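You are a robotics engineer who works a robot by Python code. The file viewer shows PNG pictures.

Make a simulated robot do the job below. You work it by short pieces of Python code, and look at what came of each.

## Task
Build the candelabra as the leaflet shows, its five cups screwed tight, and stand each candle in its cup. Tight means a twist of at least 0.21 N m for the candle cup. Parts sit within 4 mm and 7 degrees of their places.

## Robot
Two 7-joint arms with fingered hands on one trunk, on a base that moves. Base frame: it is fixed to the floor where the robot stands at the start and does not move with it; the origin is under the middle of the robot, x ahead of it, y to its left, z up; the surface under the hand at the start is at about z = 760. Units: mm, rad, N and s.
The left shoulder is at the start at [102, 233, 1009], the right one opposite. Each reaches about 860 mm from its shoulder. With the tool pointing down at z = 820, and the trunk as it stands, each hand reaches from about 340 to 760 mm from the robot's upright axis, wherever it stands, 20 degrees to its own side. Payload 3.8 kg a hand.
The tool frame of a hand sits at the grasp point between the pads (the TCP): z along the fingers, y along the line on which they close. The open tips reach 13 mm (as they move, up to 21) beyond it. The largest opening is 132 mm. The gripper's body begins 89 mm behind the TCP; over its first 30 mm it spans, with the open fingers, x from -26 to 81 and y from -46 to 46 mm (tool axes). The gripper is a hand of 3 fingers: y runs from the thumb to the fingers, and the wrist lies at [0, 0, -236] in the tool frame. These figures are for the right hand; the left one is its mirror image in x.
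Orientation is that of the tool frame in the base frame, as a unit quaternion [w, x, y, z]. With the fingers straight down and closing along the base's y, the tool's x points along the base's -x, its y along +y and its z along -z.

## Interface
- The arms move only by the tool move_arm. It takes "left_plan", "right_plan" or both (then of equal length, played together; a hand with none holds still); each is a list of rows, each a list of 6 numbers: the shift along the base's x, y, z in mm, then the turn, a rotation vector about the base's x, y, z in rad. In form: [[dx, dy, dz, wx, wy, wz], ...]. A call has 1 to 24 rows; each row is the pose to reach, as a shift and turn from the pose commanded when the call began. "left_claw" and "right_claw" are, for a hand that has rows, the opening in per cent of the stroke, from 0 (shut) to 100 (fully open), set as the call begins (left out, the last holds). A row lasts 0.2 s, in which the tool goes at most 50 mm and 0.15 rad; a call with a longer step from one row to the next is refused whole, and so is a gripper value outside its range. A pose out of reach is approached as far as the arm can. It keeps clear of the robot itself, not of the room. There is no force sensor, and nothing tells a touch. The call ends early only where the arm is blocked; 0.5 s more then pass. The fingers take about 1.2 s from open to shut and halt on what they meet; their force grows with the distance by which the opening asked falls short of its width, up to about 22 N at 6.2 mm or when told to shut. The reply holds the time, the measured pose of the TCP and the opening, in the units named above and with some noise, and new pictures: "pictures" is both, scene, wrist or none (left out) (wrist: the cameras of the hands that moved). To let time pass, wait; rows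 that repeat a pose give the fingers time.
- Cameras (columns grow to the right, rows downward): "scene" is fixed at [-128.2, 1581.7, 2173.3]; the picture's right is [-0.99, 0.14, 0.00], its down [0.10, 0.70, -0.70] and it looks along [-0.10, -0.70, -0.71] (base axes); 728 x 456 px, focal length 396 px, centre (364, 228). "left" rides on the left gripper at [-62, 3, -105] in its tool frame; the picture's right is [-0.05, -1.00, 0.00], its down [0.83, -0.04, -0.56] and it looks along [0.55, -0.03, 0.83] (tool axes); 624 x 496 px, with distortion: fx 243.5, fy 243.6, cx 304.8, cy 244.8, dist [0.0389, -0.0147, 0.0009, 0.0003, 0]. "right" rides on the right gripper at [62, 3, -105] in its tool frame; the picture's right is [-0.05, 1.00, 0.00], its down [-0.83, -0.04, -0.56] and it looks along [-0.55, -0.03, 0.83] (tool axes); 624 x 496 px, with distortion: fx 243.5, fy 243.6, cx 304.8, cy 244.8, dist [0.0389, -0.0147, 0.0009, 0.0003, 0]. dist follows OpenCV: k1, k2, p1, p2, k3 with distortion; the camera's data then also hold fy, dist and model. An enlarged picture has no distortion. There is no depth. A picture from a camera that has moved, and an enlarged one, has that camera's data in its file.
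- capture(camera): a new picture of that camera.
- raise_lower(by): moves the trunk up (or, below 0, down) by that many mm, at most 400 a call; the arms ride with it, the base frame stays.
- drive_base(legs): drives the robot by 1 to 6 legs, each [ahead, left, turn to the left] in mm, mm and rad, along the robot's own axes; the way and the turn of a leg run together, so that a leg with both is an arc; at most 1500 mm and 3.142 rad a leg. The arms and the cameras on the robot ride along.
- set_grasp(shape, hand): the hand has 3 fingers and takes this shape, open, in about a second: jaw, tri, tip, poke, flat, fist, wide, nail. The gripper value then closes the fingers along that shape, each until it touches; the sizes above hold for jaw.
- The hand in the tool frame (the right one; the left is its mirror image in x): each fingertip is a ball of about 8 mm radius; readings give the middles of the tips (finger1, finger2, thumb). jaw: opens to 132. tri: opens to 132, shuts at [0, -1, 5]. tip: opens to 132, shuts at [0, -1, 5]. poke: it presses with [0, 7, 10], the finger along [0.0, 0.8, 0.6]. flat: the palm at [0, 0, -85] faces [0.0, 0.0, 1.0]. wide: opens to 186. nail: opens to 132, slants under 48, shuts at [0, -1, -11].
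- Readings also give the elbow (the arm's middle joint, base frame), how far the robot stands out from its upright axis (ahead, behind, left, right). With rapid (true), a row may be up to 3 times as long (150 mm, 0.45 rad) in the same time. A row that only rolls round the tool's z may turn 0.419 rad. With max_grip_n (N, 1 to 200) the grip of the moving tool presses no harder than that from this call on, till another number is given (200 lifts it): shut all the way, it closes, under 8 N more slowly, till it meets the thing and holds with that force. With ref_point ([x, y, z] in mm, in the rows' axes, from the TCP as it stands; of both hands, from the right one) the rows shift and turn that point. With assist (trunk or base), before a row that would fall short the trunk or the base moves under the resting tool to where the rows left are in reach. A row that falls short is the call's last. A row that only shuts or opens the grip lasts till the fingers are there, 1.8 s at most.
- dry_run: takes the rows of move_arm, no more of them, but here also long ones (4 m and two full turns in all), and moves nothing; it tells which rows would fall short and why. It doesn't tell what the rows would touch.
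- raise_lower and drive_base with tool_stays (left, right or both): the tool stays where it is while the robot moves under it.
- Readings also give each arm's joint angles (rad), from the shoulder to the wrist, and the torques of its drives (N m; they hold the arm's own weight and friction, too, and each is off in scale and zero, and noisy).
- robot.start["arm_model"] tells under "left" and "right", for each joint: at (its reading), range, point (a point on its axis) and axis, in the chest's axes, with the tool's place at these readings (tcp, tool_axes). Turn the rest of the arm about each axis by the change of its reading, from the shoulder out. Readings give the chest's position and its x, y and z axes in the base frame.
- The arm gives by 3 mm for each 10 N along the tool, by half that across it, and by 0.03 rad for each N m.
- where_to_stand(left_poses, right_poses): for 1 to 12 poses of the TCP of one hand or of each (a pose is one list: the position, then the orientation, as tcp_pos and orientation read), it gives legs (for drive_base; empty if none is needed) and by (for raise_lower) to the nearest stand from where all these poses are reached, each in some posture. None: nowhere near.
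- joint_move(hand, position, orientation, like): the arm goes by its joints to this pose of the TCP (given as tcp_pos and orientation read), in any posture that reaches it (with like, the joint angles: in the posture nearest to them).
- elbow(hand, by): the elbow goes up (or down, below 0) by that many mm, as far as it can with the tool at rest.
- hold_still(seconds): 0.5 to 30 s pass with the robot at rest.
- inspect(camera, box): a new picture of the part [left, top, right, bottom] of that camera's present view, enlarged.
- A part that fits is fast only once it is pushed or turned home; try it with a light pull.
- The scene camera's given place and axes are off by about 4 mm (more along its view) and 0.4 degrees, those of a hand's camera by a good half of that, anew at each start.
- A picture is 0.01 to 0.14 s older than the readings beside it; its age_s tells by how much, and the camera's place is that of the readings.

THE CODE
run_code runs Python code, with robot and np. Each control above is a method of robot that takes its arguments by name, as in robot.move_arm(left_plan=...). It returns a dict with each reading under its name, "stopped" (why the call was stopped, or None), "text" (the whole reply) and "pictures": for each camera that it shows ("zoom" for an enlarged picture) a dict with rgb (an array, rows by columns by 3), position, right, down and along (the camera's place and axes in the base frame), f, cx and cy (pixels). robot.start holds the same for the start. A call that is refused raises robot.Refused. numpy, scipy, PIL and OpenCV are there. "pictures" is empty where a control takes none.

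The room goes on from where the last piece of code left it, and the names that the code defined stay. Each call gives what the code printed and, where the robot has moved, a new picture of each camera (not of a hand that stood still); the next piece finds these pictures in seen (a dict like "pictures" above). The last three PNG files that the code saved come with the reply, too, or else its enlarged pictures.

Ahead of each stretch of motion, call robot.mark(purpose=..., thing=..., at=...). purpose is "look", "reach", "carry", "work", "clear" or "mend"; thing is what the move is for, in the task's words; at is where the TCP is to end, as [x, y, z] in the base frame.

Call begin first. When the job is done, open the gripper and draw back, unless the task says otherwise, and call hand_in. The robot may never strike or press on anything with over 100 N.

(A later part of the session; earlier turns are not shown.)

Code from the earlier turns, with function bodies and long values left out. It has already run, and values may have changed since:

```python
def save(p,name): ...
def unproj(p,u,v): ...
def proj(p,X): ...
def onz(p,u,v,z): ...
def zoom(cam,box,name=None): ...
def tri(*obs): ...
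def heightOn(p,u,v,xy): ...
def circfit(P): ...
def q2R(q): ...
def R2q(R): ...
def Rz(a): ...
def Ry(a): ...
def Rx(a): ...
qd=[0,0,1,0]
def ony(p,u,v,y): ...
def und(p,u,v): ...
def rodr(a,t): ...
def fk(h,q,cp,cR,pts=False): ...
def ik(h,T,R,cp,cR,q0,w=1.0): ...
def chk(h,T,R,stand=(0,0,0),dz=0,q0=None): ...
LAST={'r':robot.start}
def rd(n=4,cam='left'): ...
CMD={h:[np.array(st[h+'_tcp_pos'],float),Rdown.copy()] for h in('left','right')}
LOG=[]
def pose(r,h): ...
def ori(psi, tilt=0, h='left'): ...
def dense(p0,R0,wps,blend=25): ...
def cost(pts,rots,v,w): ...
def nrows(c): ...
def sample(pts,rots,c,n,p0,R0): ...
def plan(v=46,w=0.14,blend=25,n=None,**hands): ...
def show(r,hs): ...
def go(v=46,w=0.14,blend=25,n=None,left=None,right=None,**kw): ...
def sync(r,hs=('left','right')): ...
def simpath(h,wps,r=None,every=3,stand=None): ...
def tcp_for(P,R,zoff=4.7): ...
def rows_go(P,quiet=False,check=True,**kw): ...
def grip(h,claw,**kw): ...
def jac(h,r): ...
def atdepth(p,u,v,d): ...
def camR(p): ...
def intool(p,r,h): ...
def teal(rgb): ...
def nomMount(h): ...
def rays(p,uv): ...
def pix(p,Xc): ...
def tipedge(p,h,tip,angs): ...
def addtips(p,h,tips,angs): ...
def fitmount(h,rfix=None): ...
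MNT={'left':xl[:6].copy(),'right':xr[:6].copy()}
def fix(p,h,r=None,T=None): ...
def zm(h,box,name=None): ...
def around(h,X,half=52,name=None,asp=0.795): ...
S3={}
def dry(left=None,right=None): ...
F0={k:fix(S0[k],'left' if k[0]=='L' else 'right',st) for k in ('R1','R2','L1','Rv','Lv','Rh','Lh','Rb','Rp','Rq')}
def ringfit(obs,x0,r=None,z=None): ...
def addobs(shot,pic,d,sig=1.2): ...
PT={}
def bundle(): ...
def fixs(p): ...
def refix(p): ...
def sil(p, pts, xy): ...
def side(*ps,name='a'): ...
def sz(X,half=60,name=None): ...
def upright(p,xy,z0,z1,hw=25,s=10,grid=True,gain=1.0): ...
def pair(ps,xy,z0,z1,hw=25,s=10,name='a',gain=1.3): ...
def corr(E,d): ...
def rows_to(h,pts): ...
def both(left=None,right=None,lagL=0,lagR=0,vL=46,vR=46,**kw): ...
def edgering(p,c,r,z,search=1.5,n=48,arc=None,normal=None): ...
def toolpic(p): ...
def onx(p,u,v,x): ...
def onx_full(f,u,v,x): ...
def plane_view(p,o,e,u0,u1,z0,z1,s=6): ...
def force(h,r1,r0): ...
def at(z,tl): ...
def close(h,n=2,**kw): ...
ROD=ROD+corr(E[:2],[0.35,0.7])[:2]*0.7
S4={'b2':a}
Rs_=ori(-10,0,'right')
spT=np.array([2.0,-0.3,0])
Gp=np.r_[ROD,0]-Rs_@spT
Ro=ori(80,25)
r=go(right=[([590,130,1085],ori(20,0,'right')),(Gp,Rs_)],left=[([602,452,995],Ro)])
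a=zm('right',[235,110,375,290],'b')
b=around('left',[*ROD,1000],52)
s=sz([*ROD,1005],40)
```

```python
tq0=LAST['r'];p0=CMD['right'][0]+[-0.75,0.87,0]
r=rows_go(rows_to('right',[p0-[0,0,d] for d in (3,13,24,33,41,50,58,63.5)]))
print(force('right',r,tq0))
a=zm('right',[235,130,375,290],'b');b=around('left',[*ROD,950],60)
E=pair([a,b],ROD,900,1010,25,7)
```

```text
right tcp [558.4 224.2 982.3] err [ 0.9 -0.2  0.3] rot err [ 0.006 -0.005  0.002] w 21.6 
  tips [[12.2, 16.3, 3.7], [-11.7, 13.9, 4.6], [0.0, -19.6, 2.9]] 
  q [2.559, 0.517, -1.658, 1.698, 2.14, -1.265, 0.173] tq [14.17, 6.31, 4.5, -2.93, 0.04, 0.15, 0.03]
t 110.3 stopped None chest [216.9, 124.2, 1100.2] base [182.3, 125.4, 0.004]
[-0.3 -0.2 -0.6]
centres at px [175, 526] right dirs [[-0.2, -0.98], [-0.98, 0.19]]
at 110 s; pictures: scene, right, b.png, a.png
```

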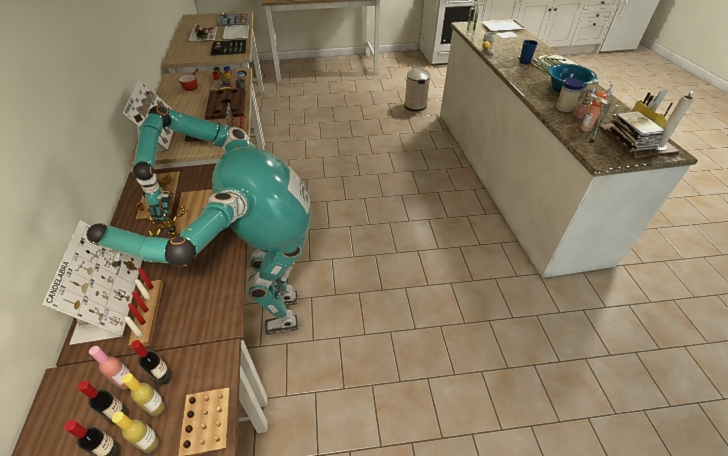

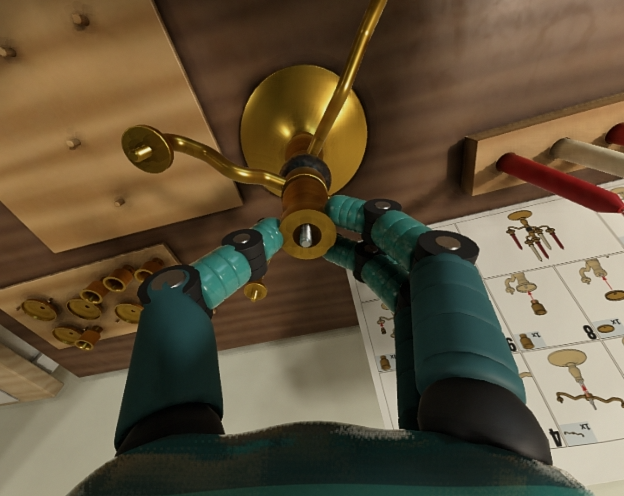

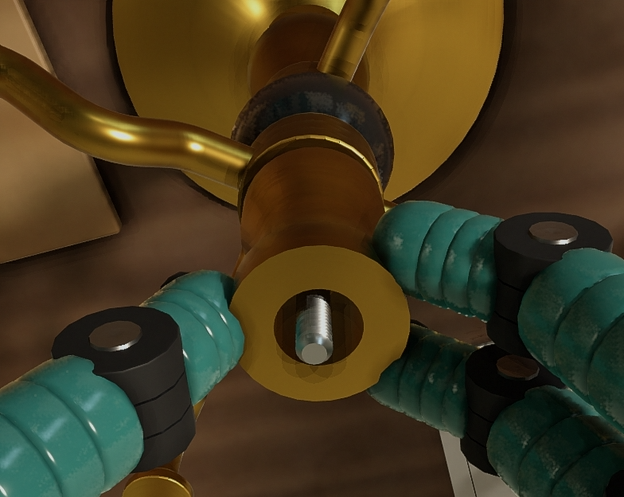

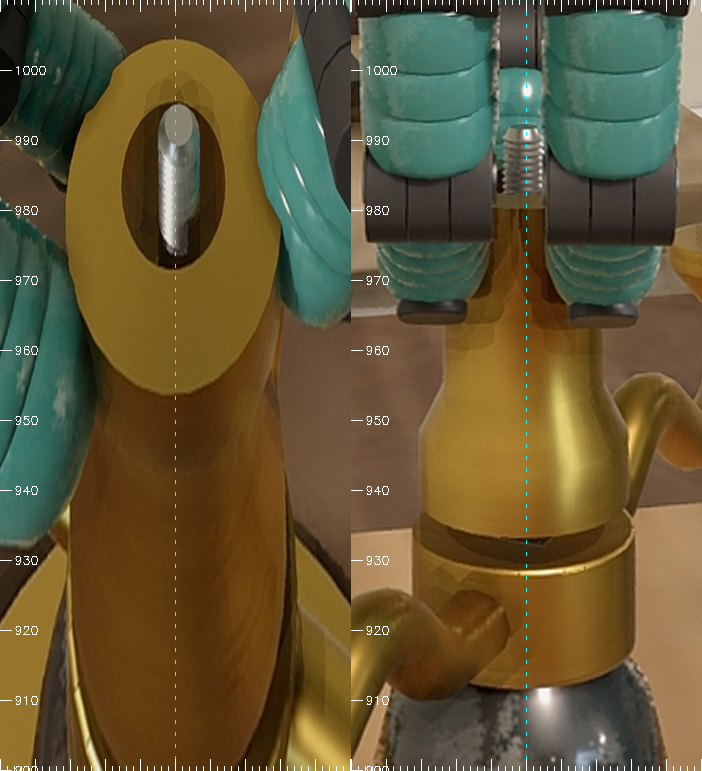

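```python
r=go(right=[(CMD['right'][0]-[0,0,4.2],None)],quiet=True)
robot.mark(purpose='clear',thing='spool',at=[560,220,1030])
r=grip('right',42)
b=around('left',[*ROD,950],60)
xb,shots=bundle()
pc=refix(S3['cups']);pl=S3['b2L']
o=[upright(pc,PT['p3'],750,800,40,8,gain=1.5)[0],upright(pl,PT['p2'],750,800,40,8,gain=1.5)[0]]
o2=[upright(pc,PT['cA'],755,820,40,8,gain=1.5)[0],upright(b,ROD,925,990,40,8,gain=1.3)[0]]
save(np.vstack([np.hstack(o),np.hstack(o2)]),'a.png')
```

```text
right tcp [557.3 224.8 978.3] err [-0.2  0.4  0.5] rot err [ 0.006 -0.005  0.002] w 55.1 
  tips [[11.5, 34.8, 5.5], [-12.5, 35.5, 5.9], [0.7, -35.9, 4.2]] 
  q [2.569, 0.513, -1.679, 1.702, 2.147, -1.246, 0.168] tq [14.3, 5.95, 5.14, -3.2, 0.05, 0.09, -0.01]
t 112.3 stopped None chest [217.2, 126.3, 1099.9] base [182.3, 125.4, 0.004]
L [-0.4629 -0.7449 -1.205  -0.0019 -0.0008  0.0011] [0.3742 0.2998 0.4303 0.0021 0.0018 0.0015]
R [ 4.5321 -2.2322 -3.6105 -0.0014  0.0009 -0.0008] [0.4083 0.3799 0.5553 0.0016 0.002  0.0018]
R0 [ 0.5615  0.3537 -0.5665  0.0002  0.0006 -0.0005]
L0 [-0.0023  0.4835  0.0564  0.0003 -0.0002  0.0009]
R1 [ 0.3234 -0.3918  0.1766 -0.0005 -0.0012 -0.001 ]
L1 [-0.0243  0.111  -0.066   0.0006 -0.0001 -0.0006]
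R3 [-0.5178 -0.3003 -0.1131 -0.0007  0.0009  0.    ]
L3 [-1.0936 -0.2337  0.0101  0.      0.0006 -0.0006]
L2 [ 0.294  -0.0686  0.4908 -0.0008 -0.0004  0.0007]
S [-0.8216  0.0161 -1.4632  0.0011  0.004   0.0061]
R4 [ 0.16    0.1636 -0.0377  0.0004 -0.0004  0.    ]
L4 [-0.1628 -0.0662  0.031  -0.0002 -0.0002  0.0003]
rms 0.6061570651015022 [('R0', 'ball', [-0.8, 2.8]), ('R0', 'cA', [3.9, 0.2])]
{'ball': [447.1, -178.4, 801.3], 'boss': [555.6, 223.9, 792.2], 'c1': [358.9, 107.9, 766.2], 'c2': [371.3, -210.1, 766.7], 'c3': [630.7, -201.4, 764.0], 'c4': [618.3, 118.9, 766.0], 'cA': [683.0, -53.0, 804.9], 'cB': [684.6, -107.5, 804.8], 'cC': [699.3, -159.0, 805.7], 'cD': [805.7, -81.3, 804.6], 'cE': [806.1, -258.0, 805.5], 'd1': [676.6, -393.9, 767.9], 'd2': [653.7, -26.6, 762.0], 'd3': [822.0, -15.1, 766.1], 'd4': [848.4, -385.3, 765.4], 'longL': [503.2, 69.6, 801.1], 'longLt': [502.8, 69.3, 813.8], 'longR': [513.3, -190.9, 800.2], 'longRt': [513.1, -191.2, 813.4], 'longhub': [508.4, -60.8, 783.1], 'p1': [743.0, -67.6, 771.0], 'p2': [774.7, -157.1, 771.0], 'p3': [744.4, -230.2, 771.2], 'p4': [728.0, -309.5, 771.8], 'p5': [802.8, -313.8, 772.2], 'peg1': [404.4, -49.6, 777.4], 'peg2': [408.0, -139.8, 776.9], 'peg3': [494.0, -45.9, 778.1], 'shortL': [561.3, 97.3, 801.7], 'shortR': [568.4, -83.0, 801.3], 'shorthub': [564.7, 7.2, 783.2], 'spool': [448.2, -64.9, 812.0], 'vase': [401.0, 40.8, 841.7]}
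at 112 s; pictures: scene, right, a.png
```

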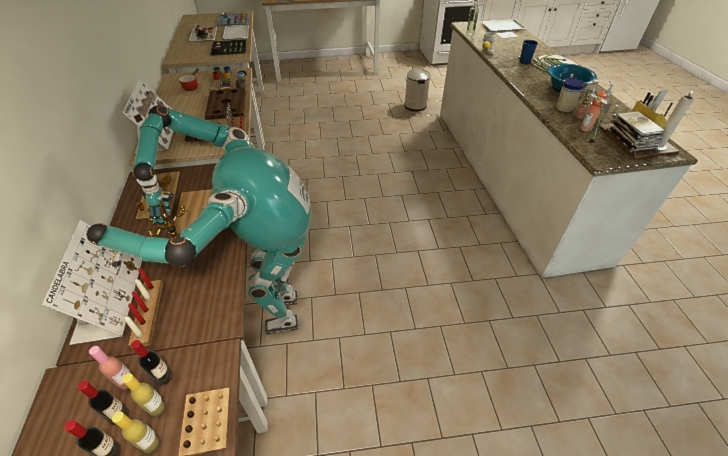

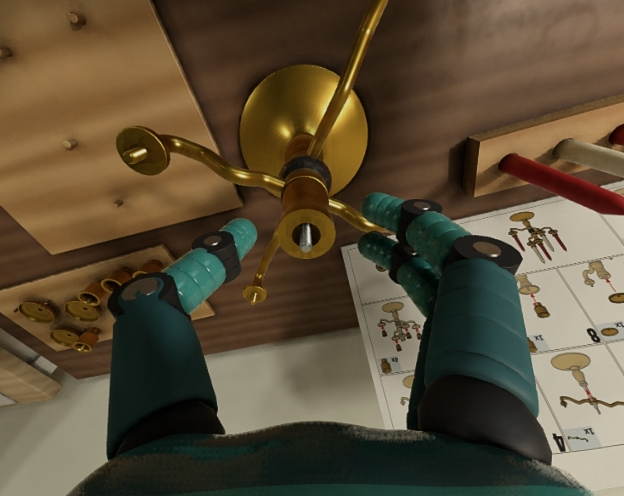

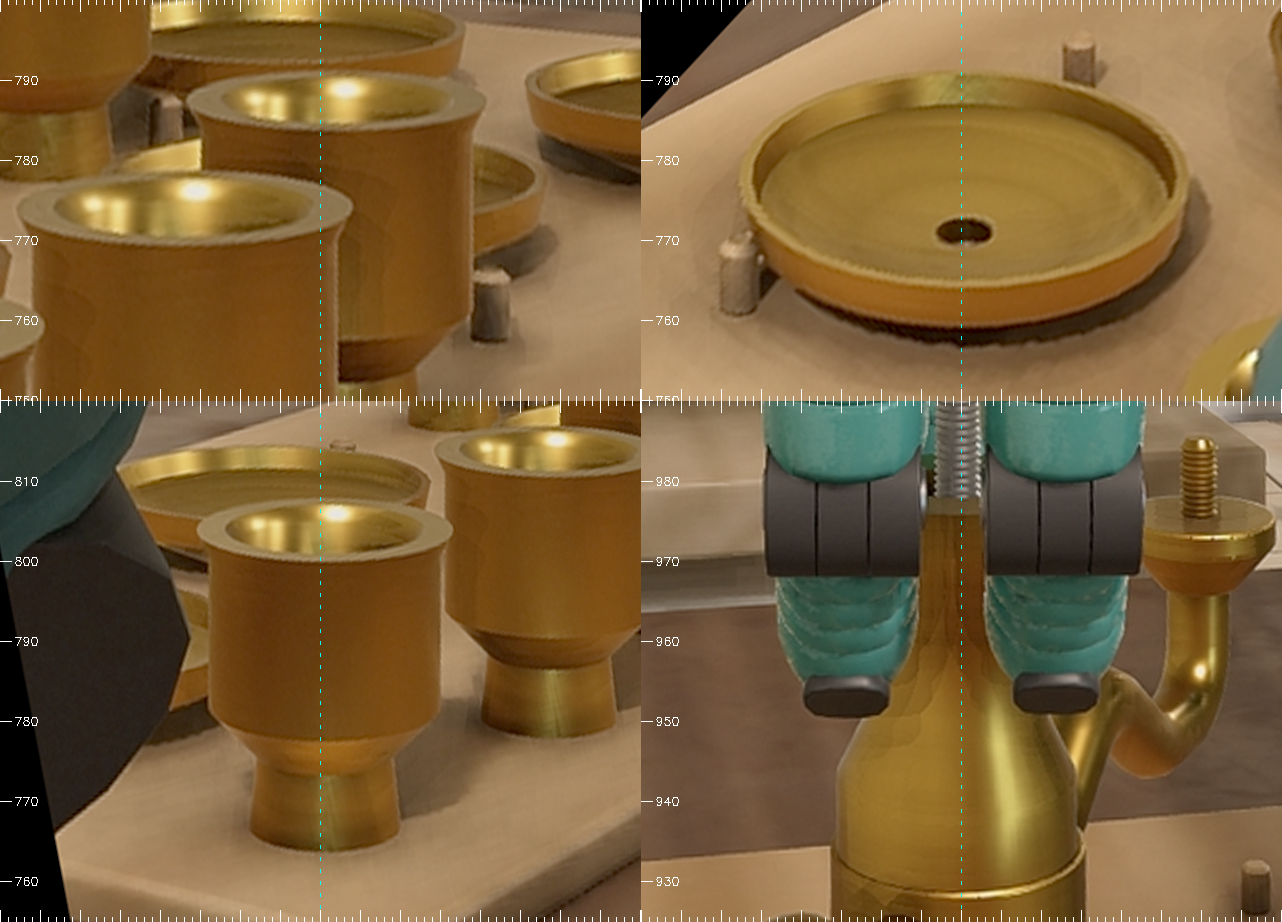

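```python
MNT['right']=xb[6:12].copy();MNT['left']=xb[:6].copy();SCX=xb[13+6*shots.index('S'):19+6*shots.index('S')].copy()
Rp,Rq=refix(F0['Rp']),refix(F0['Rq'])
PEGS=[onz(Rp,u,v,775.5)[:2] for u,v in [(87,159),(292,140),(127,334),(319,318),(508,298),(500,120)]]+[onz(Rq,u,v,775.5)[:2] for u,v in [(103,169),(303,149),(358,320),(175,337)]]
print(np.round(PEGS))
def fingers(w,h='right'):
    # spheres (x,y,z,r) in the tool frame for an opening w
    out=[]
    for x,sg in ((12,1),(-12,1),(0,-1)):
        t=np.array([x,sg*(w/2+8.5),5.]);k=np.array([x,sg*(w*0.47+19.5),-15.]);m=np.array([x,sg*(w*0.42+33),-47.]);b=np.array([x,sg*35,-100.])
        for A,B,r0,r1 in ((t,k,8.3,9.7),(k,m,9.7,11.5),(m,b,11.5,12)):
            for s in np.linspace(0,1,6): out.append([*(A+(B-A)*s),r0+(r1-r0)*s])
    return np.array(out)
def cyl_d(P,c,r,z0,z1):
    dr=np.linalg.norm(P[:,:2]-c[:2],axis=1)-r;dz=np.maximum(z0-P[:,2],P[:,2]-z1)
    return np.where((dr<0)&(dz<0),np.maximum(dr,dz),np.hypot(np.maximum(dr,0),np.maximum(dz,0)))
def clear_board(T,psi,ws,obst):
    best=1e9
    for w in ws:
        S=fingers(w);P=T+S[:,:3]@ori(psi,0,'right').T
        for c,r,z0,z1 in obst: best=min(best,(cyl_d(P,np.array(c),r,z0,z1)-S[:,3]).min())
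    return best
cups=['cA','cB','cC','cD','cE'];pans=['p1','p2','p3','p4','p5']
def obst(left_pans,left_cups,skip):
    return [(p,2.5,766,776) for p in PEGS]+[(PT[k],16,766,805) for k in left_cups if k!=skip]+[(PT[k],28,766,777.5) for k in left_pans if k!=skip]
for k in pans:
    print(k,[(ps,int(clear_board(np.r_[PT[k][:2],780],ps,(52,66),obst(pans,cups,k)))) for ps in range(-120,121,15)])
for k in cups:
    print(k,[(ps,int(clear_board(np.r_[PT[k][:2],797],ps,(24,44),obst(pans,cups,k)))) for ps in range(-120,121,30)])
```

```text
[[ 708. -209.]
 [ 703. -137.]
 [ 792. -203.]
 [ 787. -130.]
 [ 781.  -59.]
 [ 698.  -66.]
 [ 718. -353.]
 [ 713. -281.]
 [ 797. -275.]
 [ 802. -347.]]
p1 [(-120, -13), (-105, -14), (-90, -13), (-75, -7), (-60, -8), (-45, -5), (-30, 5), (-15, 17), (0, 17), (15, 13), (30, 6), (45, -5), (60, -15), (75, -13), (90, -15), (105, -9), (120, -7)]
p2 [(-120, 8), (-105, 1), (-90, -4), (-75, 0), (-60, 0), (-45, -4), (-30, 0), (-15, -2), (0, -3), (15, -2), (30, -1), (45, 9), (60, 2), (75, -5), (90, -2), (105, -5), (120, 0)]
p3 [(-120, -10), (-105, -11), (-90, -7), (-75, 0), (-60, 4), (-45, -1), (-30, -1), (-15, -1), (0, -1), (15, 2), (30, -1), (45, -9), (60, -9), (75, -9), (90, -1), (105, 6), (120, 1)]
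p4 [(-120, -4), (-105, -5), (-90, -3), (-75, -6), (-60, -1), (-45, 3), (-30, 0), (-15, -7), (0, -4), (15, -5), (30, 0), (45, -6), (60, -2), (75, -2), (90, -4), (105, 0), (120, 8)]
p5 [(-120, 4), (-105, -2), (-90, -4), (-75, 0), (-60, 8), (-45, 0), (-30, -12), (-15, -19), (0, -15), (15, -19), (30, -7), (45, 0), (60, -4), (75, -5), (90, -3), (105, -6), (120, -1)]
cA [(-120, 6), (-90, 6), (-60, 7), (-30, 4), (0, -6), (30, 2), (60, 7), (90, 7), (120, 10)]
cB [(-120, 0), (-90, 10), (-60, 10), (-30, -5), (0, -4), (30, -6), (60, 9), (90, 16), (120, 10)]
cC [(-120, 12), (-90, 14), (-60, 8), (-30, 1), (0, -9), (30, -9), (60, 0), (90, 14), (120, 13)]
cD [(-120, 8), (-90, 7), (-60, 15), (-30, 17), (0, 10), (30, 7), (60, 6), (90, 6), (120, 8)]
cE [(-120, 9), (-90, 11), (-60, 9), (-30, 6), (0, 6), (30, 7), (60, 8), (90, 7), (120, 7)]
at 112 s; pictures: none, as the robot has not moved
```

```python
def RR(psi): return ori(psi,0,'right')
def pre(xy,z,psi,claw,via,purpose='reach',thing='',zend=None,v=46):
    robot.mark(purpose=purpose,thing=thing,at=[float(xy[0]),float(xy[1]),float(zend or z)])
    return go(right=via+[([xy[0],xy[1],z+45],RR(psi)),([xy[0],xy[1],z],RR(psi))],right_claw=claw,v=v)
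p0=CMD['right'][0]
r=pre(PT['p1'],815,-8,52,[(p0+[0,0,55],None),([660,70,1000],RR(-9))],thing='middle pan',zend=780)
a=around('right',PT['p1'],75,'a');print(a['T']-CMD['right'][0])
```

```text
right tcp [743.3 -69.7 814.9] err [ 0.3 -2.1 -0.1] rot err [ 0.006 -0.004  0.006] w 67.6 
  tips [[11.8, 42.6, 4.5], [-12.3, 41.3, 4.7], [0.3, -42.6, 4.3]] 
  q [2.089, 1.03, -1.881, 1.553, 1.847, -1.119, -0.576] tq [17.09, 4.02, 5.13, -1.58, 0.02, 0.08, 0.08]
t 115.1 stopped None chest [217.1, 125.5, 1099.0] base [182.3, 125.4, 0.004]
[-0.24136793 -1.93988138  0.11537049]
at 115 s; pictures: scene, right, a.png
```

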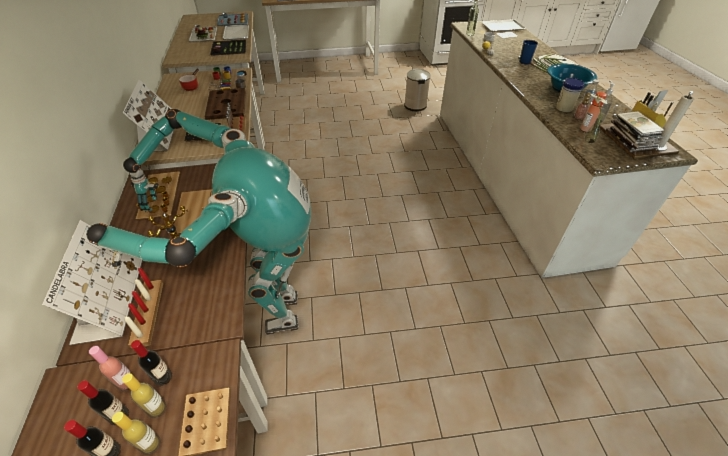

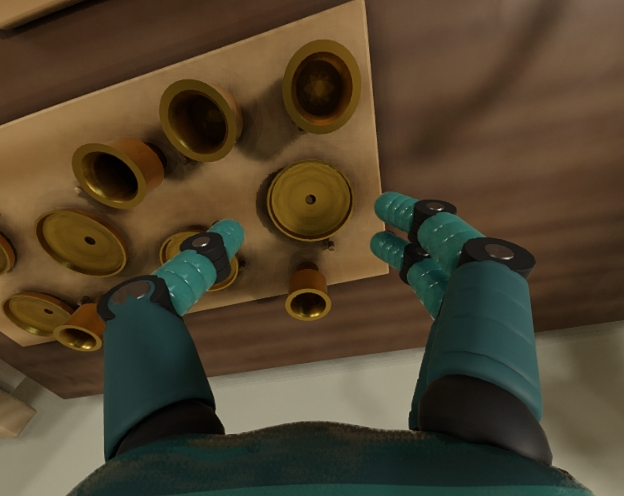

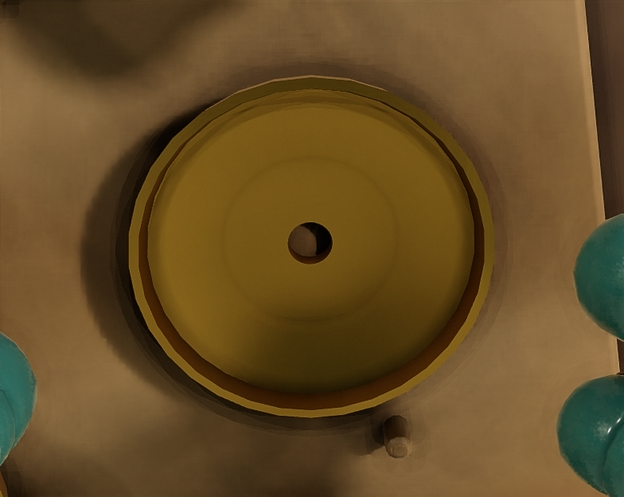

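```python
def autoring(p,c,r,z,fix='z',search=2.0,n=48,it=2,rej=2.5):
    x=np.array([c[0],c[1],z,r],float)
    for k in range(it):
        pts=edgering(p,x[:2],x[3],x[2],search if k==0 else 0.7,n)
        for j in range(3):
            x,_=ringfit([(p,pts)],x,**({'z':z} if fix=='z' else {'r':r}))
            t=np.linspace(0,2*np.pi,720);uv=proj(p,np.c_[x[0]+x[3]*np.cos(t),x[1]+x[3]*np.sin(t),np.full(720,x[2])])
            d=np.array([np.linalg.norm(uv-q,axis=1).min() for q in pts]);pts=pts[d<max(rej,np.percentile(d,70))]
    return x,len(pts)
ring=[(128,255),(150,172),(215,107),(310,78),(405,102),(470,165),(494,255),(470,335),(405,395),(312,417),(215,393),(152,335)]
f1=ringfit([(a,ring)],[743,-67,777.3,28],z=777.3);print(f1,ringfit([(a,ring)],[743,-67,777.3,28],r=28))
print(onz(a,310,243,771),autoring(a,onz(a,310,243,771),3.5,771,search=1))
dl=a['T']-CMD['right'][0]
R=RR(-8)
G=np.r_[f1[0][:2],780.0]-dl*0.8+R[:,0]*1.0
r=go(right=[(G,R)],v=14)
h0=zm('right',[200,130,410,300]);print(h0['T'],force('right',r,LOG[-2]))
```

```text
(array([743.51, -67.82, 777.3 ,  28.47]), 1.8) (array([742.42, -67.69, 779.7 ,  28.  ]), 1.8)
[742.40808115 -67.7044436  771.        ] (array([742.38, -67.77, 771.  ,   3.58]), 48)
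right tcp [742.5 -67.4 781.3] err [-0.2 -1.3  1.4] rot err [ 0.006 -0.004  0.006] w 67.6 
  tips [[11.8, 42.6, 4.5], [-12.3, 41.3, 4.7], [0.3, -42.6, 4.3]] 
  q [2.032, 0.986, -1.906, 1.525, 1.819, -1.051, -0.565] tq [15.16, 4.39, 4.31, -0.32, 0.25, -0.15, 0.06]
t 116.3 stopped None chest [215.4, 125.9, 1100.2] base [182.3, 125.4, 0.004]
[742.34563334 -66.81263452 781.83972316] [-1.6 -0.1 -2.5]
at 116 s; pictures: scene, right, 390_zoom.png
```

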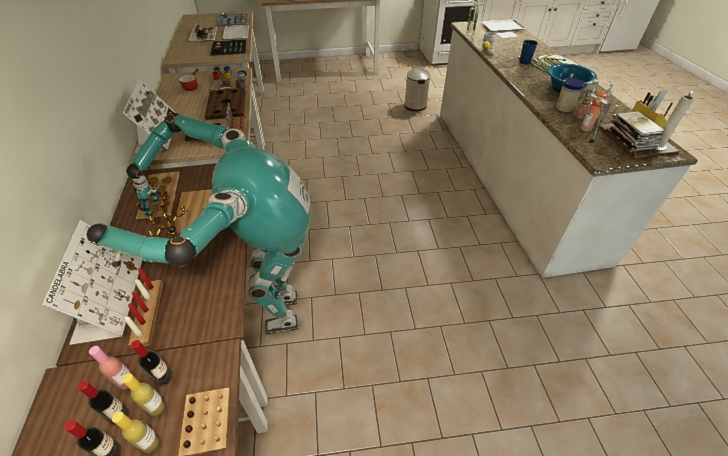

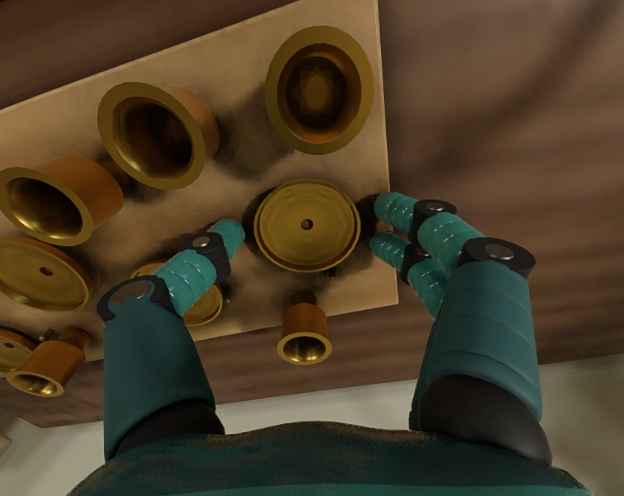

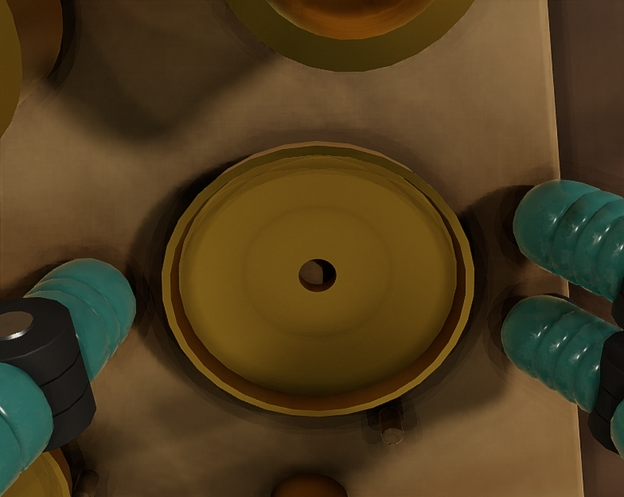

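```python
r=go(right=[(CMD['right'][0]+[0,-0.5,-2.0],None)])
r=close('right',max_grip_n=12)
h1=zm('right',[200,130,410,300]);print(h1['T'])
robot.mark(purpose='carry',thing='middle pan',at=[556,224,994])
r=go(right=[(CMD['right'][0]+[0,0,45],None)],v=18)
h2=zm('right',[200,130,410,300]);side(h1,h2)
```

```text
right tcp [742.7 -67.4 781.2] err [-0.  -0.8  3.3] rot err [ 0.008 -0.005  0.006] w 67.6 
  tips [[11.8, 42.6, 4.5], [-12.3, 41.3, 4.7], [0.3, -42.6, 4.3]] 
  q [2.03, 0.986, -1.904, 1.524, 1.819, -1.051, -0.567] tq [12.98, 3.83, 3.18, -0.86, 0.04, -0.1, 0.0]
t 116.7 stopped None chest [215.0, 126.0, 1100.2] base [182.3, 125.4, 0.004]
right tcp [743.  -67.8 781.5] err [ 0.3 -1.2  3.6] rot err [ 0.006 -0.004  0.006] w 57.3 
  tips [[12.2, 36.9, 5.3], [-12.3, 35.0, 5.2], [-0.2, -38.1, 4.2]] 
  q [2.032, 0.986, -1.904, 1.522, 1.819, -1.052, -0.567] tq [13.59, 2.91, 3.23, -1.06, -0.05, -0.01, 0.01]
t 117.6 stopped None chest [215.2, 125.9, 1100.1] base [182.3, 125.4, 0.004]
[742.80100122 -67.20206993 782.04701011]
right tcp [743.3 -67.1 822.9] err [ 0.6 -0.5 -0. ] rot err [ 0.004 -0.004  0.004] w 47.1 
  tips [[12.4, 31.0, 5.5], [-12.0, 29.9, 5.4], [-0.3, -33.2, 3.9]] 
  q [2.089, 1.031, -1.868, 1.555, 1.845, -1.134, -0.569] tq [16.6, 2.85, 5.8, -2.45, 0.14, 0.04, 0.0]
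t 118.9 stopped None chest [215.8, 125.8, 1100.1] base [182.3, 125.4, 0.004]
at 119 s; pictures: scene, right, a.png
```

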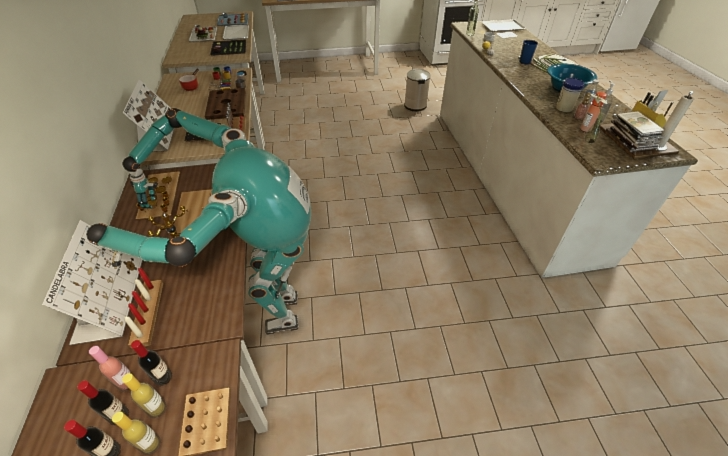

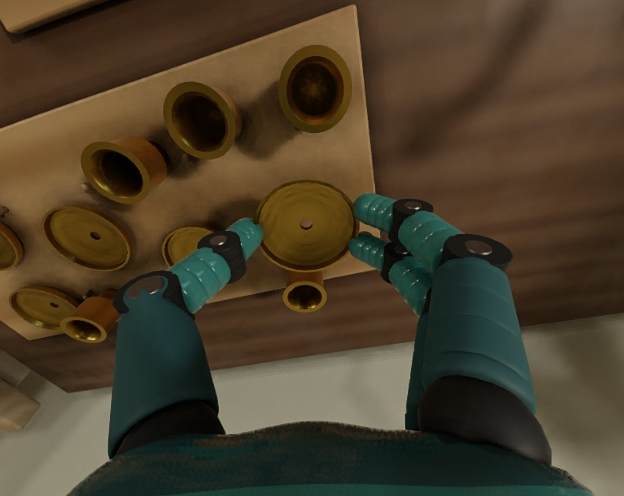

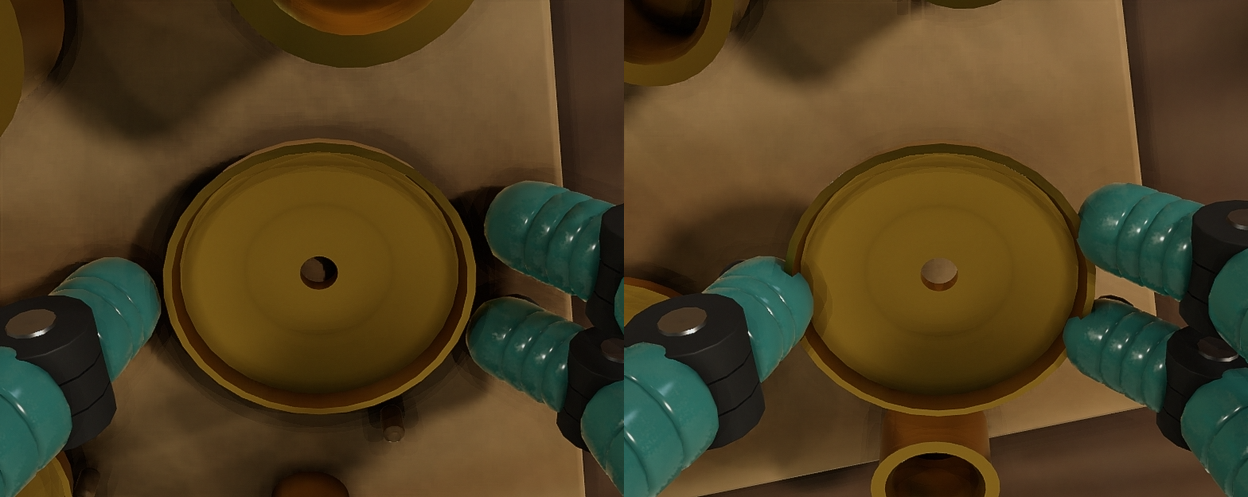

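```python
tp=toolpic(h2)
hT=autoring(tp,onz(tp,315,273,10.3),3.55,10.3,search=1)[0];print(hT)
ring=[(163,275),(190,195),(250,153),(315,143),(385,155),(435,190),(240,395),(315,414),(390,398)]
print(ringfit([(tp,ring)],[0,0,2,28],r=28))
R=RR(-10);Gp=np.r_[ROD,0]-R@np.r_[hT[:2],0];Gp[2]=992+13.5+7
r=go(right=[([690,20,960],RR(-9)),([590,165,1030],R),(Gp+[4,-8,8],R),(Gp,R)],v=44)
a=zm('right',[225,110,395,290],'b');b=around('left',[*ROD,995],52);s=sz([*ROD,995],40)
E=pair([a,b,s],ROD,940,1030,32,6)
```

```text
[ 0.77 -1.73 10.3   3.57]
(array([ 0.81, -1.4 ,  2.95, 28.  ]), 2.5)
right tcp [ 557.8  225.8 1012.8] err [0.5 0.6 0.3] rot err [-0.    -0.004 -0.002] w 46.5 
  tips [[12.4, 31.0, 5.5], [-12.0, 29.9, 5.4], [-0.3, -33.2, 3.9]] 
  q [2.597, 0.527, -1.627, 1.655, 2.187, -1.333, 0.147] tq [13.59, 6.38, 5.1, -3.22, 0.01, 0.05, -0.08]
t 121.6 stopped None chest [216.2, 124.5, 1100.2] base [182.3, 125.4, 0.004]
centres at px [192, 577, 962] right dirs [[-0.22, -0.98], [-0.98, 0.19], [-0.89, -0.45]]
at 122 s; pictures: scene, right, b.png, a.png
```

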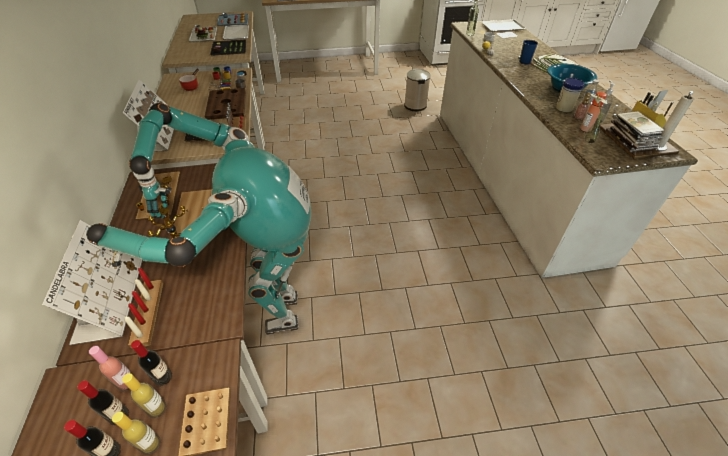

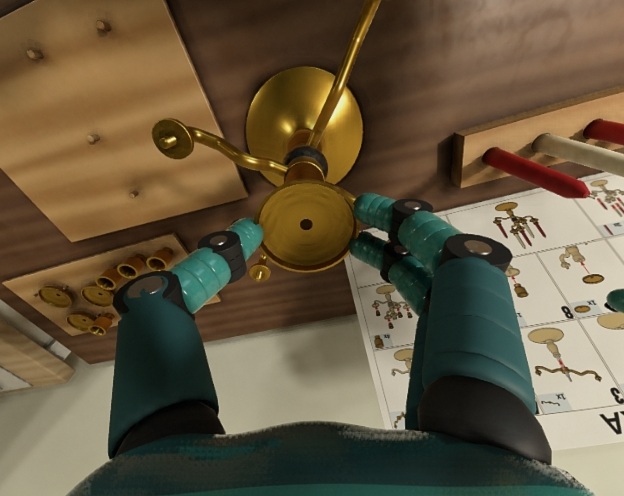

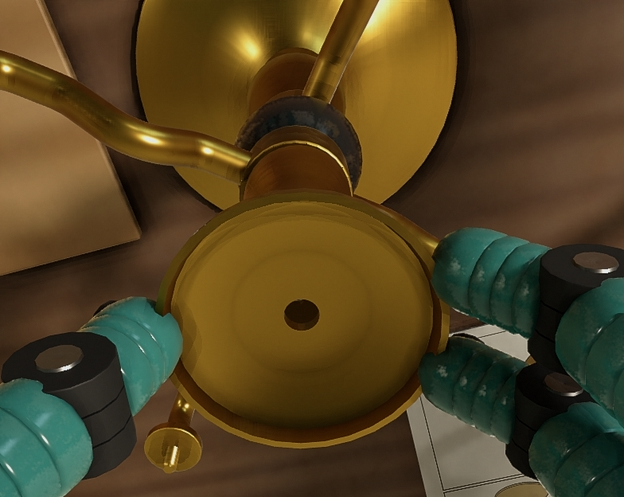

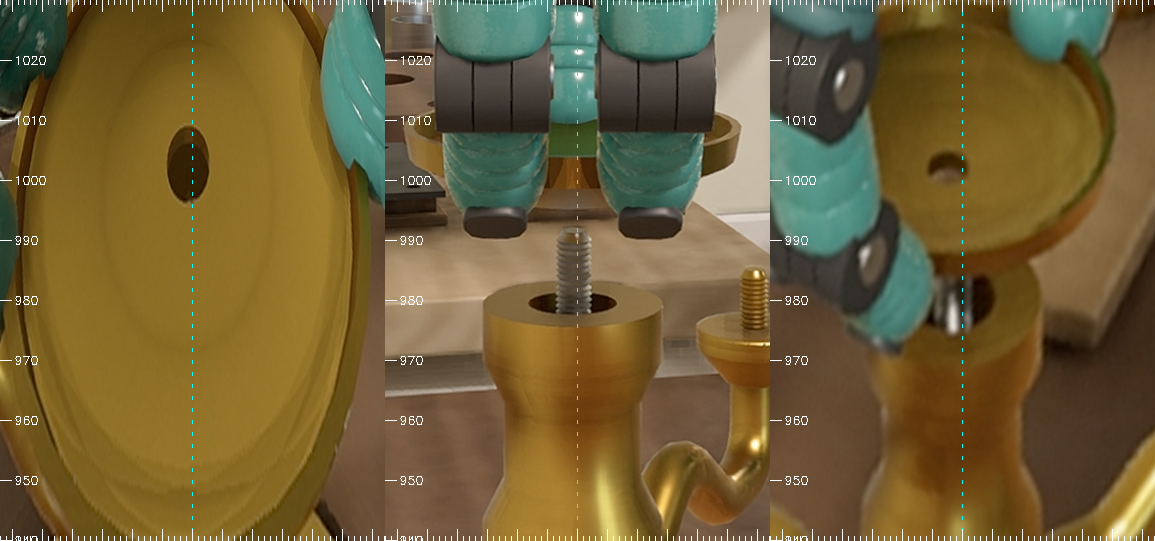

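```python
tq0=LAST['r'];p0=CMD['right'][0]+[-0.25,-1.2,0]
r=rows_go(rows_to('right',[p0-[0,0,d] for d in (1,5,8,11)]))
print(force('right',r,tq0))
a=zm('right',[255,175,359,258],'b');b=around('left',[*ROD,990],52)
E=pair([a,b],ROD,960,1020,32,6)
```

```text
right tcp [ 558.1  222.6 1002.4] err [ 1.  -1.4  0.9] rot err [ 0.002 -0.004  0.   ] w 46.5 
  tips [[12.4, 31.0, 5.5], [-12.0, 29.9, 5.4], [-0.3, -33.2, 3.9]] 
  q [2.585, 0.524, -1.649, 1.676, 2.175, -1.299, 0.15] tq [14.52, 6.35, 5.05, -3.17, 0.08, -0.02, 0.05]
t 122.7 stopped None chest [216.9, 125.1, 1101.8] base [182.3, 125.4, 0.004]
[-0.3 -0.3  1.2]
centres at px [192, 577] right dirs [[-0.18, -0.98], [-0.98, 0.19]]
at 123 s; pictures: scene, right, b.png, a.png
```

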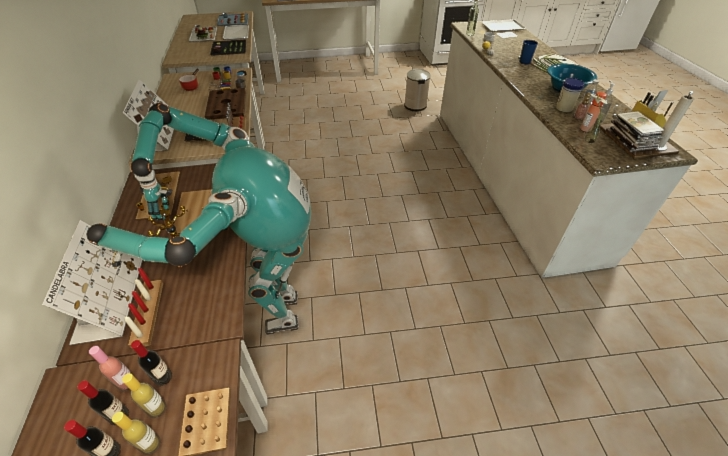

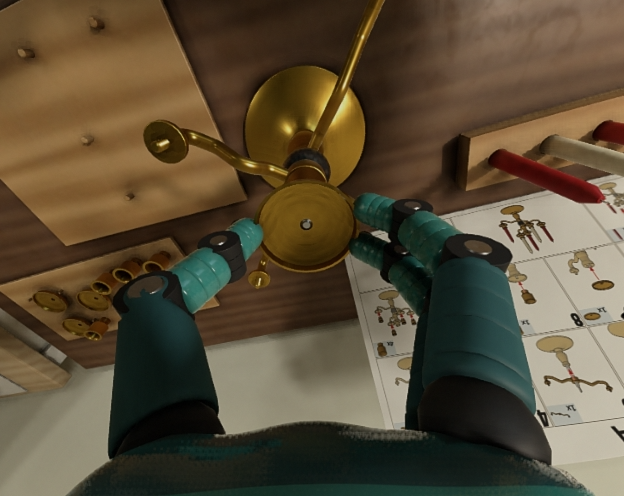

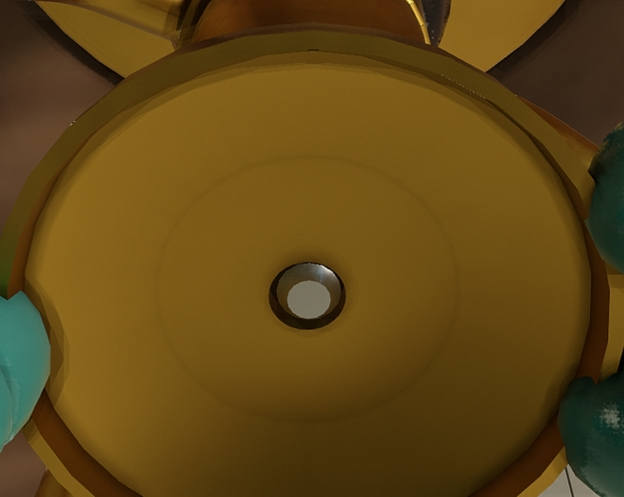

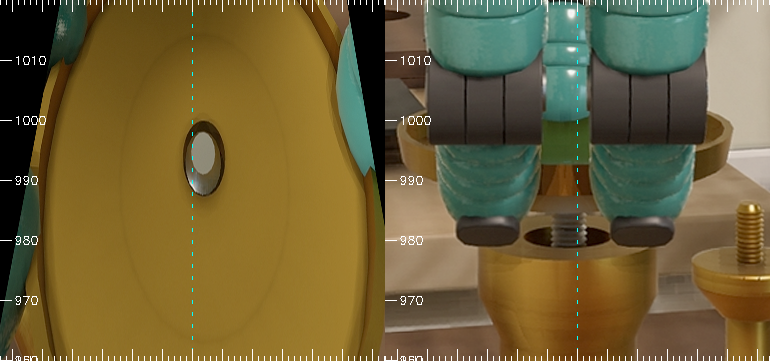

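```python
r=go(right=[(CMD['right'][0]-[0,0,8.6],None)],v=5,quiet=True);print(force('right',r,tq0))
robot.mark(purpose='clear',thing='middle pan',at=[560,220,1035])
r=grip('right',52)
b=around('left',[*ROD,985],52);E=pair([b],ROD,960,1010,32,8,'b')
p0=CMD['right'][0]
r=pre(PT['cC'],835,105,33,[(p0+[0,0,42],None),([620,70,1010],RR(35)),([680,-100,930],RR(85))],thing='middle cup',zend=797)
a=around('right',PT['cC'],60,'a');print(a['T']-CMD['right'][0])
```

```text
[-0.5  0.  -2.8]
right tcp [557.6 223.7 993.1] err [ 0.5 -0.3  0.2] rot err [ 0.002 -0.002  0.   ] w 67.8 
  tips [[12.5, 42.0, 5.7], [-12.2, 42.1, 4.8], [1.0, -42.8, 4.7]] 
  q [2.573, 0.52, -1.656, 1.684, 2.161, -1.283, 0.159] tq [13.87, 5.29, 4.76, -3.53, 0.13, 0.07, -0.02]
t 124.7 stopped None chest [216.9, 125.1, 1101.7] base [182.3, 125.4, 0.004]
centres at px [256] right dirs [[-0.98, 0.19]]
right tcp [ 698.6 -160.2  832.6] err [-0.7 -1.2 -2.4] rot err [-0.002  0.007 -0.001] w 43.6 
  tips [[12.2, 30.9, 4.8], [-12.8, 30.1, 5.2], [0.3, -31.0, 3.6]] 
  q [1.866, 1.33, -1.607, 1.745, 1.7, -1.265, -2.608] tq [14.33, 4.98, 6.1, -0.67, -0.06, 0.06, -0.02]
t 128.5 stopped None chest [214.6, 125.2, 1104.6] base [182.3, 125.4, 0.004]
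[-0.01703849 -0.92679509 -0.76213991]
at 129 s; pictures: scene, right, b.png, a.png
```

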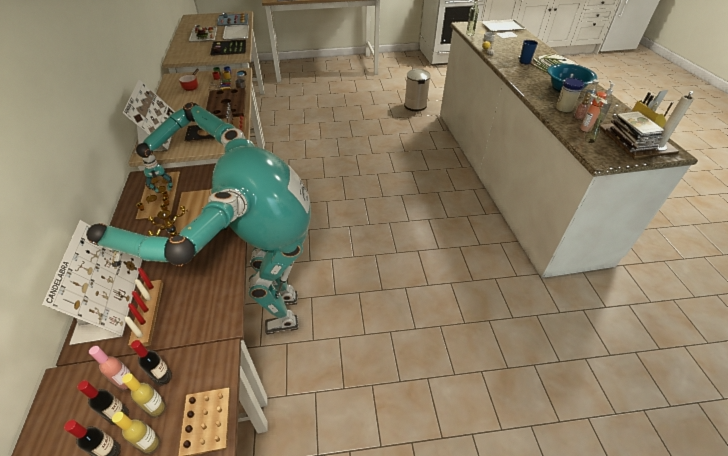

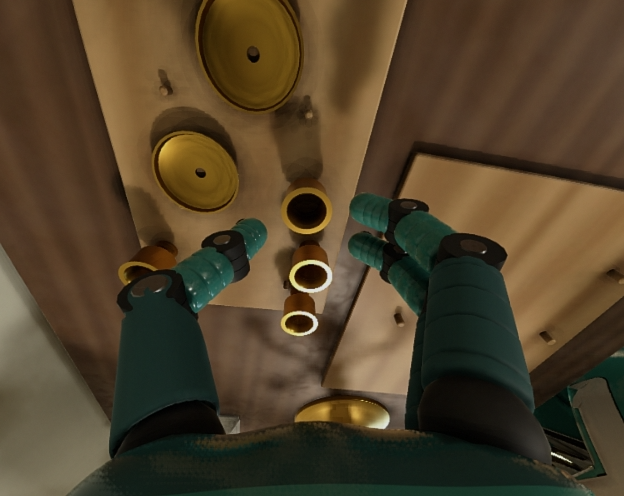

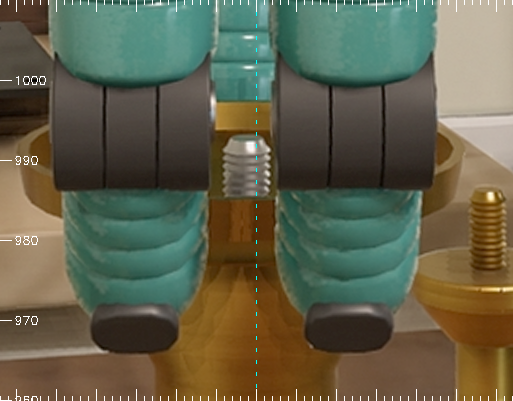

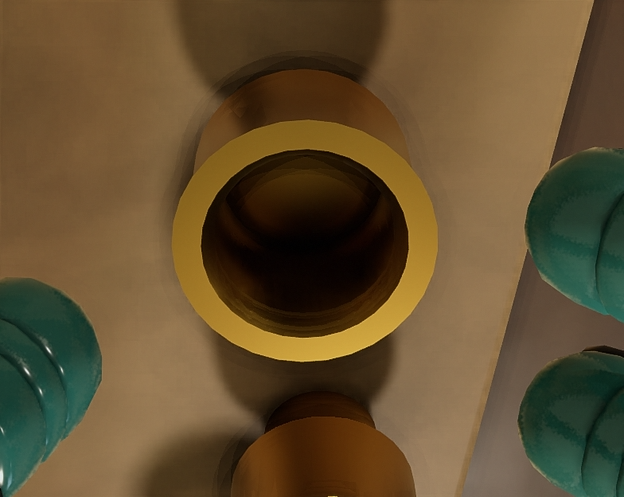

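```python
def settle(h,claw,maxn=3,**kw):
    """set the grip and wait until the fingers stand"""
    r=robot.move_arm(**{h+'_plan':[[0,0,0,0,0,0]]*2,h+'_claw':claw},**kw);LAST['r']=r;LOG.append(r);return r
f1=autoring(a,onz(a,305,243,805),16,805,search=1.5);print(f1,autoring(a,onz(a,305,243,805),12.4,805,search=1.0))
S4['b2b']=zm('right',[130,0,340,215])
dl=a['T']-CMD['right'][0];R=RR(105)
G=np.r_[f1[0][:2],797.0]-dl*0.7+R[:,0]*1.0+R[:,1]*0.3
r=go(right=[(G,R)],v=18)
h0=zm('right',[230,170,390,300]);print(h0['T'])
r=close('right',max_grip_n=200)
h1=zm('right',[230,170,390,300]);side(h0,h1)
```

```text
(array([ 700.04, -158.54,  805.  ,   15.99]), 48) (array([ 700.05, -158.55,  805.  ,   12.47]), 48)
right tcp [ 700.1 -160.   798.1] err [ 0.1 -1.1  0.6] rot err [-0.002  0.007 -0.001] w 43.6 
  tips [[12.2, 30.9, 4.8], [-12.8, 30.1, 5.2], [0.3, -31.0, 3.6]] 
  q [1.799, 1.293, -1.618, 1.719, 1.653, -1.203, -2.601] tq [13.7, 5.51, 5.84, -0.61, 0.02, 0.06, 0.0]
t 129.7 stopped None chest [214.5, 125.2, 1104.6] base [182.3, 125.4, 0.004]
[ 699.44577519 -159.8453023   798.07496819]
right tcp [ 700.1 -160.1  797.9] err [ 0.1 -1.2  0.4] rot err [-0.002  0.007 -0.001] w 22.2 
  tips [[11.7, 17.4, 4.8], [-11.4, 19.3, 5.2], [0.2, -18.6, 3.2]] 
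  q [1.799, 1.293, -1.618, 1.721, 1.653, -1.203, -2.599] tq [14.29, 5.29, 5.65, -0.16, 0.03, -0.01, 0.02]
t 131.6 stopped None chest [214.5, 125.1, 1104.6] base [182.3, 125.4, 0.004]
at 132 s; pictures: scene, right, a.png
```

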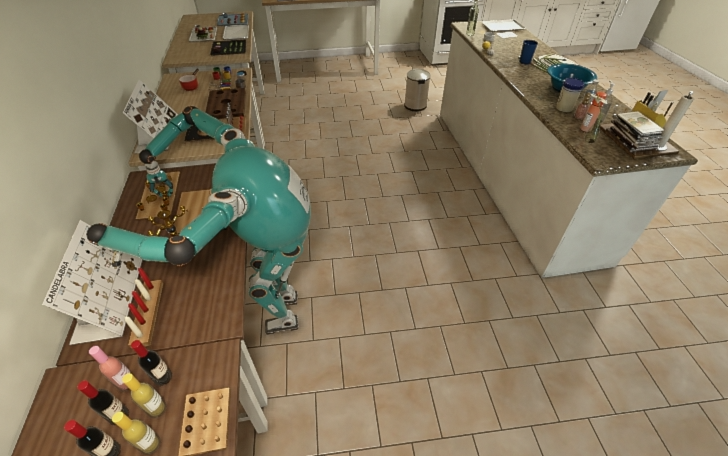

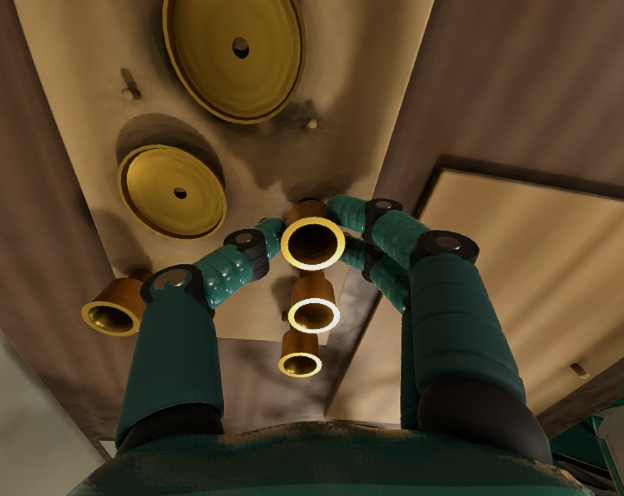

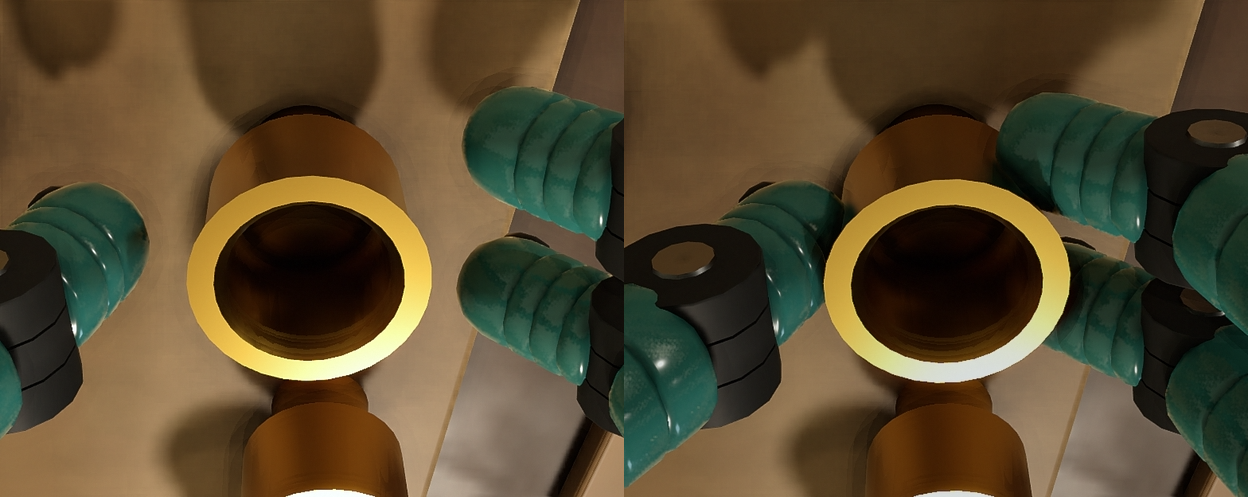

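```python
robot.mark(purpose='carry',thing='middle cup',at=[556,224,1016])
r=go(right=[(CMD['right'][0]+[0,0,50],None)],v=20)
h2=zm('right',[230,170,390,300]);side(h0,h2)
for p in (h0,h1,h2):
    tp=toolpic(p);c=onz(tp,309 if p is h0 else 323,281,-7);print(autoring(tp,c,16,-7,fix='r',search=1.5))
```

```text
right tcp [ 699.8 -160.1  847.5] err [-0.2 -1.2 -0. ] rot err [-0.002  0.007 -0.001] w 21.9 
  tips [[11.7, 17.4, 4.8], [-11.4, 19.3, 5.2], [-0.2, -18.4, 3.3]] 
  q [1.864, 1.339, -1.567, 1.747, 1.705, -1.304, -2.608] tq [14.84, 4.89, 6.64, -0.49, 0.14, -0.04, 0.09]
t 132.9 stopped None chest [214.5, 125.1, 1104.6] base [182.3, 125.4, 0.004]
(array([-1.38, -0.29, -7.13, 16.  ]), 48)
(array([-1.73,  1.48, -7.36, 16.  ]), 48)
(array([-1.9 ,  1.59, -7.26, 16.  ]), 47)
at 133 s; pictures: scene, right, a.png
```

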